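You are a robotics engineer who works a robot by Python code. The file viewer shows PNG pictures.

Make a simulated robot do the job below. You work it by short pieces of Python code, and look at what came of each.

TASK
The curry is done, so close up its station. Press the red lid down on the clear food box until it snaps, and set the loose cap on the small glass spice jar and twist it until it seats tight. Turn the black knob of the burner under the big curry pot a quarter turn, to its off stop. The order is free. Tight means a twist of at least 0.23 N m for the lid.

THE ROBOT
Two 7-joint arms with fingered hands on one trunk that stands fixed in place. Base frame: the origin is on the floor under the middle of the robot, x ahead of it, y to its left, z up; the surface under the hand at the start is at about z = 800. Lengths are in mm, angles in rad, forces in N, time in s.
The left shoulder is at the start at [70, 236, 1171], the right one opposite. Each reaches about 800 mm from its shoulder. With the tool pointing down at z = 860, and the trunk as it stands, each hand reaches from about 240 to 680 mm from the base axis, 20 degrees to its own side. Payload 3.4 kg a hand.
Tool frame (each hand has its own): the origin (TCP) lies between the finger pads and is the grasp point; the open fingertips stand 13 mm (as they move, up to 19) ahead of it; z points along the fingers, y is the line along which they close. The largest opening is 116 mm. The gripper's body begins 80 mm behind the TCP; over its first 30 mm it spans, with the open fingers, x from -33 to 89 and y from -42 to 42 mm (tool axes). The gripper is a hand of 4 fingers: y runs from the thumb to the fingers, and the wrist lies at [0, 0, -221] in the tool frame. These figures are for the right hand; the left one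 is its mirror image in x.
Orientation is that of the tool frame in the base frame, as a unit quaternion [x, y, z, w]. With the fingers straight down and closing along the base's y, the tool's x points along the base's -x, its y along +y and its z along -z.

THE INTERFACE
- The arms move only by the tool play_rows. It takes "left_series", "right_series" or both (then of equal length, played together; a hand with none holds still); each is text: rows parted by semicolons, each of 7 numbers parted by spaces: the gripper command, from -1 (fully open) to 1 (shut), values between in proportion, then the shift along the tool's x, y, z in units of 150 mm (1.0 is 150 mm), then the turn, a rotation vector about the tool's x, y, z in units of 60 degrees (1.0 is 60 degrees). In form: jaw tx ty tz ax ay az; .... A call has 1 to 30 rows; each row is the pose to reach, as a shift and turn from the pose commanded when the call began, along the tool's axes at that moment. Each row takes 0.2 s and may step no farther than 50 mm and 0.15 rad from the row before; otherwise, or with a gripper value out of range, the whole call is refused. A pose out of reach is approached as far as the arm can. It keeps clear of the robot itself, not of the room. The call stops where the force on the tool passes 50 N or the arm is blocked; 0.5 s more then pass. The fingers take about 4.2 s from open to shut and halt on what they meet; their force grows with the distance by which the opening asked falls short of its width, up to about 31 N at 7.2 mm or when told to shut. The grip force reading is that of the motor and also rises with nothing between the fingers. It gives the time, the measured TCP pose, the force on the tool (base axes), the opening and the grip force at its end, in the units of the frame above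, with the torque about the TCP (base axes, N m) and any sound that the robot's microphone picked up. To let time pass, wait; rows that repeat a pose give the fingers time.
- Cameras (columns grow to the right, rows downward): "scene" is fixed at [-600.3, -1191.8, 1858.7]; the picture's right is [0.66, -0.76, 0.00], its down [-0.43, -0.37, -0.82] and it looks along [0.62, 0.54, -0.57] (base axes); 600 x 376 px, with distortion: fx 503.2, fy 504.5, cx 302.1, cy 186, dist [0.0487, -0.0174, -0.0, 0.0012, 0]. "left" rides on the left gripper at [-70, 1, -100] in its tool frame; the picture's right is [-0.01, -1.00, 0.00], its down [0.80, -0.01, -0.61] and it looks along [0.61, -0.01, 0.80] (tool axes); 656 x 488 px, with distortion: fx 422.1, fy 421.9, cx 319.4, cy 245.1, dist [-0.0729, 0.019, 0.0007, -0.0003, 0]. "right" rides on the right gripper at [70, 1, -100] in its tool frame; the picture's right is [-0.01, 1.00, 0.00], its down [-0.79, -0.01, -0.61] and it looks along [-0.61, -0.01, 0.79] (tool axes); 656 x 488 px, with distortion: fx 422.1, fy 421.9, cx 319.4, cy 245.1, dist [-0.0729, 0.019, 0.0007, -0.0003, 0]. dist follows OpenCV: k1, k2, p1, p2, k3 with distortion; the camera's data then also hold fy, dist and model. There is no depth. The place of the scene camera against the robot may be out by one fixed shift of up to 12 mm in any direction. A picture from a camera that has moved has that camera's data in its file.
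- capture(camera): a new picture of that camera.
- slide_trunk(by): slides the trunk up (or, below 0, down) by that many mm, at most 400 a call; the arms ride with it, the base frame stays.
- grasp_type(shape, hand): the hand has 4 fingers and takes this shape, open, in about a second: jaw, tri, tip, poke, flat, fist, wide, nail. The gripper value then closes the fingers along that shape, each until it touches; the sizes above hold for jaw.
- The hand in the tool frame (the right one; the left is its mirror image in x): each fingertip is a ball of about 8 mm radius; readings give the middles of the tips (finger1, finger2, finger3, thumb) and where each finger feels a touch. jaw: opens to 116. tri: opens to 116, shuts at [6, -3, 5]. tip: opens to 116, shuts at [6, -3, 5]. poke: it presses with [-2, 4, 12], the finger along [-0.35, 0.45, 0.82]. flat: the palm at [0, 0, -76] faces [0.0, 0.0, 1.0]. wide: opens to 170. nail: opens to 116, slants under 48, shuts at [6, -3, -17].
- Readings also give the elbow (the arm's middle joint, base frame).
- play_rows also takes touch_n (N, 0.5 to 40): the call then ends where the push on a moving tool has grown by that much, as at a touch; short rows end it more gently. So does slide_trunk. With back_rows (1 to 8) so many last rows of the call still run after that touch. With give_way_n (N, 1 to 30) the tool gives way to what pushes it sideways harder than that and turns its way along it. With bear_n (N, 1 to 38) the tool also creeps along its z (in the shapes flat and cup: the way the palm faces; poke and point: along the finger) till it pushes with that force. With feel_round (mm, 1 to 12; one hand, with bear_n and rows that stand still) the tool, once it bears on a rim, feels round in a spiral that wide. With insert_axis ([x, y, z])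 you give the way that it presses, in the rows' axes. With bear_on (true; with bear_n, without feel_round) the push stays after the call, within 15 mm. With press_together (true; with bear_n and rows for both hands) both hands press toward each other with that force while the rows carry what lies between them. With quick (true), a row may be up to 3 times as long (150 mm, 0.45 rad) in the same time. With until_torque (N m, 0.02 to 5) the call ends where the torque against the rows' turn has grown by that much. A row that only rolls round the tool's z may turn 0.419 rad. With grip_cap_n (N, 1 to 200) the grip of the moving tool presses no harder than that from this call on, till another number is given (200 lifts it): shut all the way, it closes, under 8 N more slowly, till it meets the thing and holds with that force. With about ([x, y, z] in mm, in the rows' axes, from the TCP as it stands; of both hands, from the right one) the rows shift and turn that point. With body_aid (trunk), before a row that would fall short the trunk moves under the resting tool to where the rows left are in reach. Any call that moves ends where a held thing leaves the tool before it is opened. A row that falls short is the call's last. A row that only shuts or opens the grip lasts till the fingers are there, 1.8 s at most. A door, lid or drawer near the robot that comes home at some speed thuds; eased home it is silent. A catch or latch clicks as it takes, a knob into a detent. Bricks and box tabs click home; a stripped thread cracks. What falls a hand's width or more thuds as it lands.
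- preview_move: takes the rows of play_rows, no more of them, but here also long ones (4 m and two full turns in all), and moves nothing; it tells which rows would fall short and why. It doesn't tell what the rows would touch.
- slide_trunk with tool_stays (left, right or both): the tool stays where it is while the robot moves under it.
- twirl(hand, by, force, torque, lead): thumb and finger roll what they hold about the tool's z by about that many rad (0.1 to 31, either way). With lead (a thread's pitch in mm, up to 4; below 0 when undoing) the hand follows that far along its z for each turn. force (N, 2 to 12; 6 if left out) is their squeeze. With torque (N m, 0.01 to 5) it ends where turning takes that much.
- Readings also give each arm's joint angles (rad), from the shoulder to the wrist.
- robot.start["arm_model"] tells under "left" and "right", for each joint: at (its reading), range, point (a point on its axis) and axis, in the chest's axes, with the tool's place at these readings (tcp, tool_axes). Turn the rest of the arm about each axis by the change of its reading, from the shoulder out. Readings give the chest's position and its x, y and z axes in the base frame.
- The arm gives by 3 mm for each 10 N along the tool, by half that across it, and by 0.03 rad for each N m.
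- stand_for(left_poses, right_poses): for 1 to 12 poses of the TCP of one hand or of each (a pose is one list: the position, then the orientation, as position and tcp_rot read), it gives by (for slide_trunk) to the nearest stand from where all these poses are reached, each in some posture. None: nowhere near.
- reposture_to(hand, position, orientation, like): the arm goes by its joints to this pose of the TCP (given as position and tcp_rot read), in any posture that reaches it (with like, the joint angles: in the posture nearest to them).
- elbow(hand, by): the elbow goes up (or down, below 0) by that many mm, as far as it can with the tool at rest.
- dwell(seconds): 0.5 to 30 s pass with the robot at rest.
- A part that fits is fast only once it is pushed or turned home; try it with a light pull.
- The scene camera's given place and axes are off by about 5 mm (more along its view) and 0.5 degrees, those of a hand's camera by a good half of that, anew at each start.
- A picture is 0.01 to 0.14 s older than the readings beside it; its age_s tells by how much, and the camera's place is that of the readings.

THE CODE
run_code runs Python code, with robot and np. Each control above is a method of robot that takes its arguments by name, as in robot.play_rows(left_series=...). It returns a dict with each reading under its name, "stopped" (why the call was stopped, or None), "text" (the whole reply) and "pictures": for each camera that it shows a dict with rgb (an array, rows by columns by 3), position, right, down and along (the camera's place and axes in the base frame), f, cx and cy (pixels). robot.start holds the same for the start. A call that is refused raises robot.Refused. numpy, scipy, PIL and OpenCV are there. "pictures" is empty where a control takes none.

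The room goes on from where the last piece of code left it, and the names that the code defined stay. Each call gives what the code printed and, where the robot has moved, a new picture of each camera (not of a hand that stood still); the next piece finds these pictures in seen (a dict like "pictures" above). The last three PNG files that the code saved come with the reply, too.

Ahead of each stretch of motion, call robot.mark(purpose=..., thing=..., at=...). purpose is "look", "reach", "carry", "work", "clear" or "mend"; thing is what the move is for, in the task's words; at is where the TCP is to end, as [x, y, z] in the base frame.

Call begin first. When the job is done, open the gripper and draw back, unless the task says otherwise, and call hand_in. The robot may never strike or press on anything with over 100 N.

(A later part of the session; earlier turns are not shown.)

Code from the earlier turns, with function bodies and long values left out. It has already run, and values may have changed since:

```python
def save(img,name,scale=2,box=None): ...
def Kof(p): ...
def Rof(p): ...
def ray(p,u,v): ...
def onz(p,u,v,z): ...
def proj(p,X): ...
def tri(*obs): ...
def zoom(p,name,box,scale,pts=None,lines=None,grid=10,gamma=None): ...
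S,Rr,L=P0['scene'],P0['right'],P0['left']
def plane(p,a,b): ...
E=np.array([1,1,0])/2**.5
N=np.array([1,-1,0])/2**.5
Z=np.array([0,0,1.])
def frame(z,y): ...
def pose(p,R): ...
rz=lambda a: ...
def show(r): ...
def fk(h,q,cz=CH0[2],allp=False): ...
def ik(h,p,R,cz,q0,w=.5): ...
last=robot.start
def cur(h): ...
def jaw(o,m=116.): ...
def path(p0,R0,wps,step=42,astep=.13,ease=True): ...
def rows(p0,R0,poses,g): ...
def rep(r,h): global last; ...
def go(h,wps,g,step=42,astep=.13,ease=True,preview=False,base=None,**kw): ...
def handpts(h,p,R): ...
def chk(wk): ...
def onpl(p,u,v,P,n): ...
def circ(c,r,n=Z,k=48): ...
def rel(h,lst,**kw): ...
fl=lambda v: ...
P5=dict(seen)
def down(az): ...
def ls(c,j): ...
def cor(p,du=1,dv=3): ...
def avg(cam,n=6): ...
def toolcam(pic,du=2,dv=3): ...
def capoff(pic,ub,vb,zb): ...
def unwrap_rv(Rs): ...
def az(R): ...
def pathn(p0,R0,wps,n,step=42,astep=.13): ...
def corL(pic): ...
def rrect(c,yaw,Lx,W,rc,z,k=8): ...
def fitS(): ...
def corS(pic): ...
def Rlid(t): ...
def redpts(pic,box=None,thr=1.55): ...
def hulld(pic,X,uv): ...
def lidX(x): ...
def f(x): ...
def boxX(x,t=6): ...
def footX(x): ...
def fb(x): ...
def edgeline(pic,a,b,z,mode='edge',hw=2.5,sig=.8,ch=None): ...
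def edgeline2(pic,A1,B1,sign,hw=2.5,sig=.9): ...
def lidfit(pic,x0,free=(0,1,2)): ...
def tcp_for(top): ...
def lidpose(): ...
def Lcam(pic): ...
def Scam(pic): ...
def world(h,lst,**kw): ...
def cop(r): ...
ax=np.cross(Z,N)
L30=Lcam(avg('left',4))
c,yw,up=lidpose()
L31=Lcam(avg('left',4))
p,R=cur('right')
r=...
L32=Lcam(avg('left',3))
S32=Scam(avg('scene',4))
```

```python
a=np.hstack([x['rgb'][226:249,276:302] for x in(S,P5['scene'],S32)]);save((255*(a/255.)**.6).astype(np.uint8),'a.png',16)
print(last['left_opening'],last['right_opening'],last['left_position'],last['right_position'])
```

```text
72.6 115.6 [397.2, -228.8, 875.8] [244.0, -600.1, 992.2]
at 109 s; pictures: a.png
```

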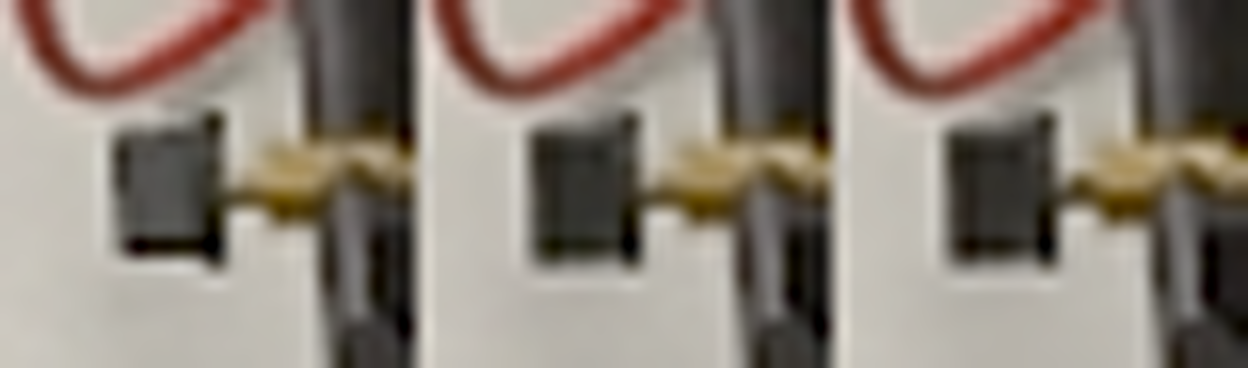

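Request:
hand_in()

```text
Handed in.
```

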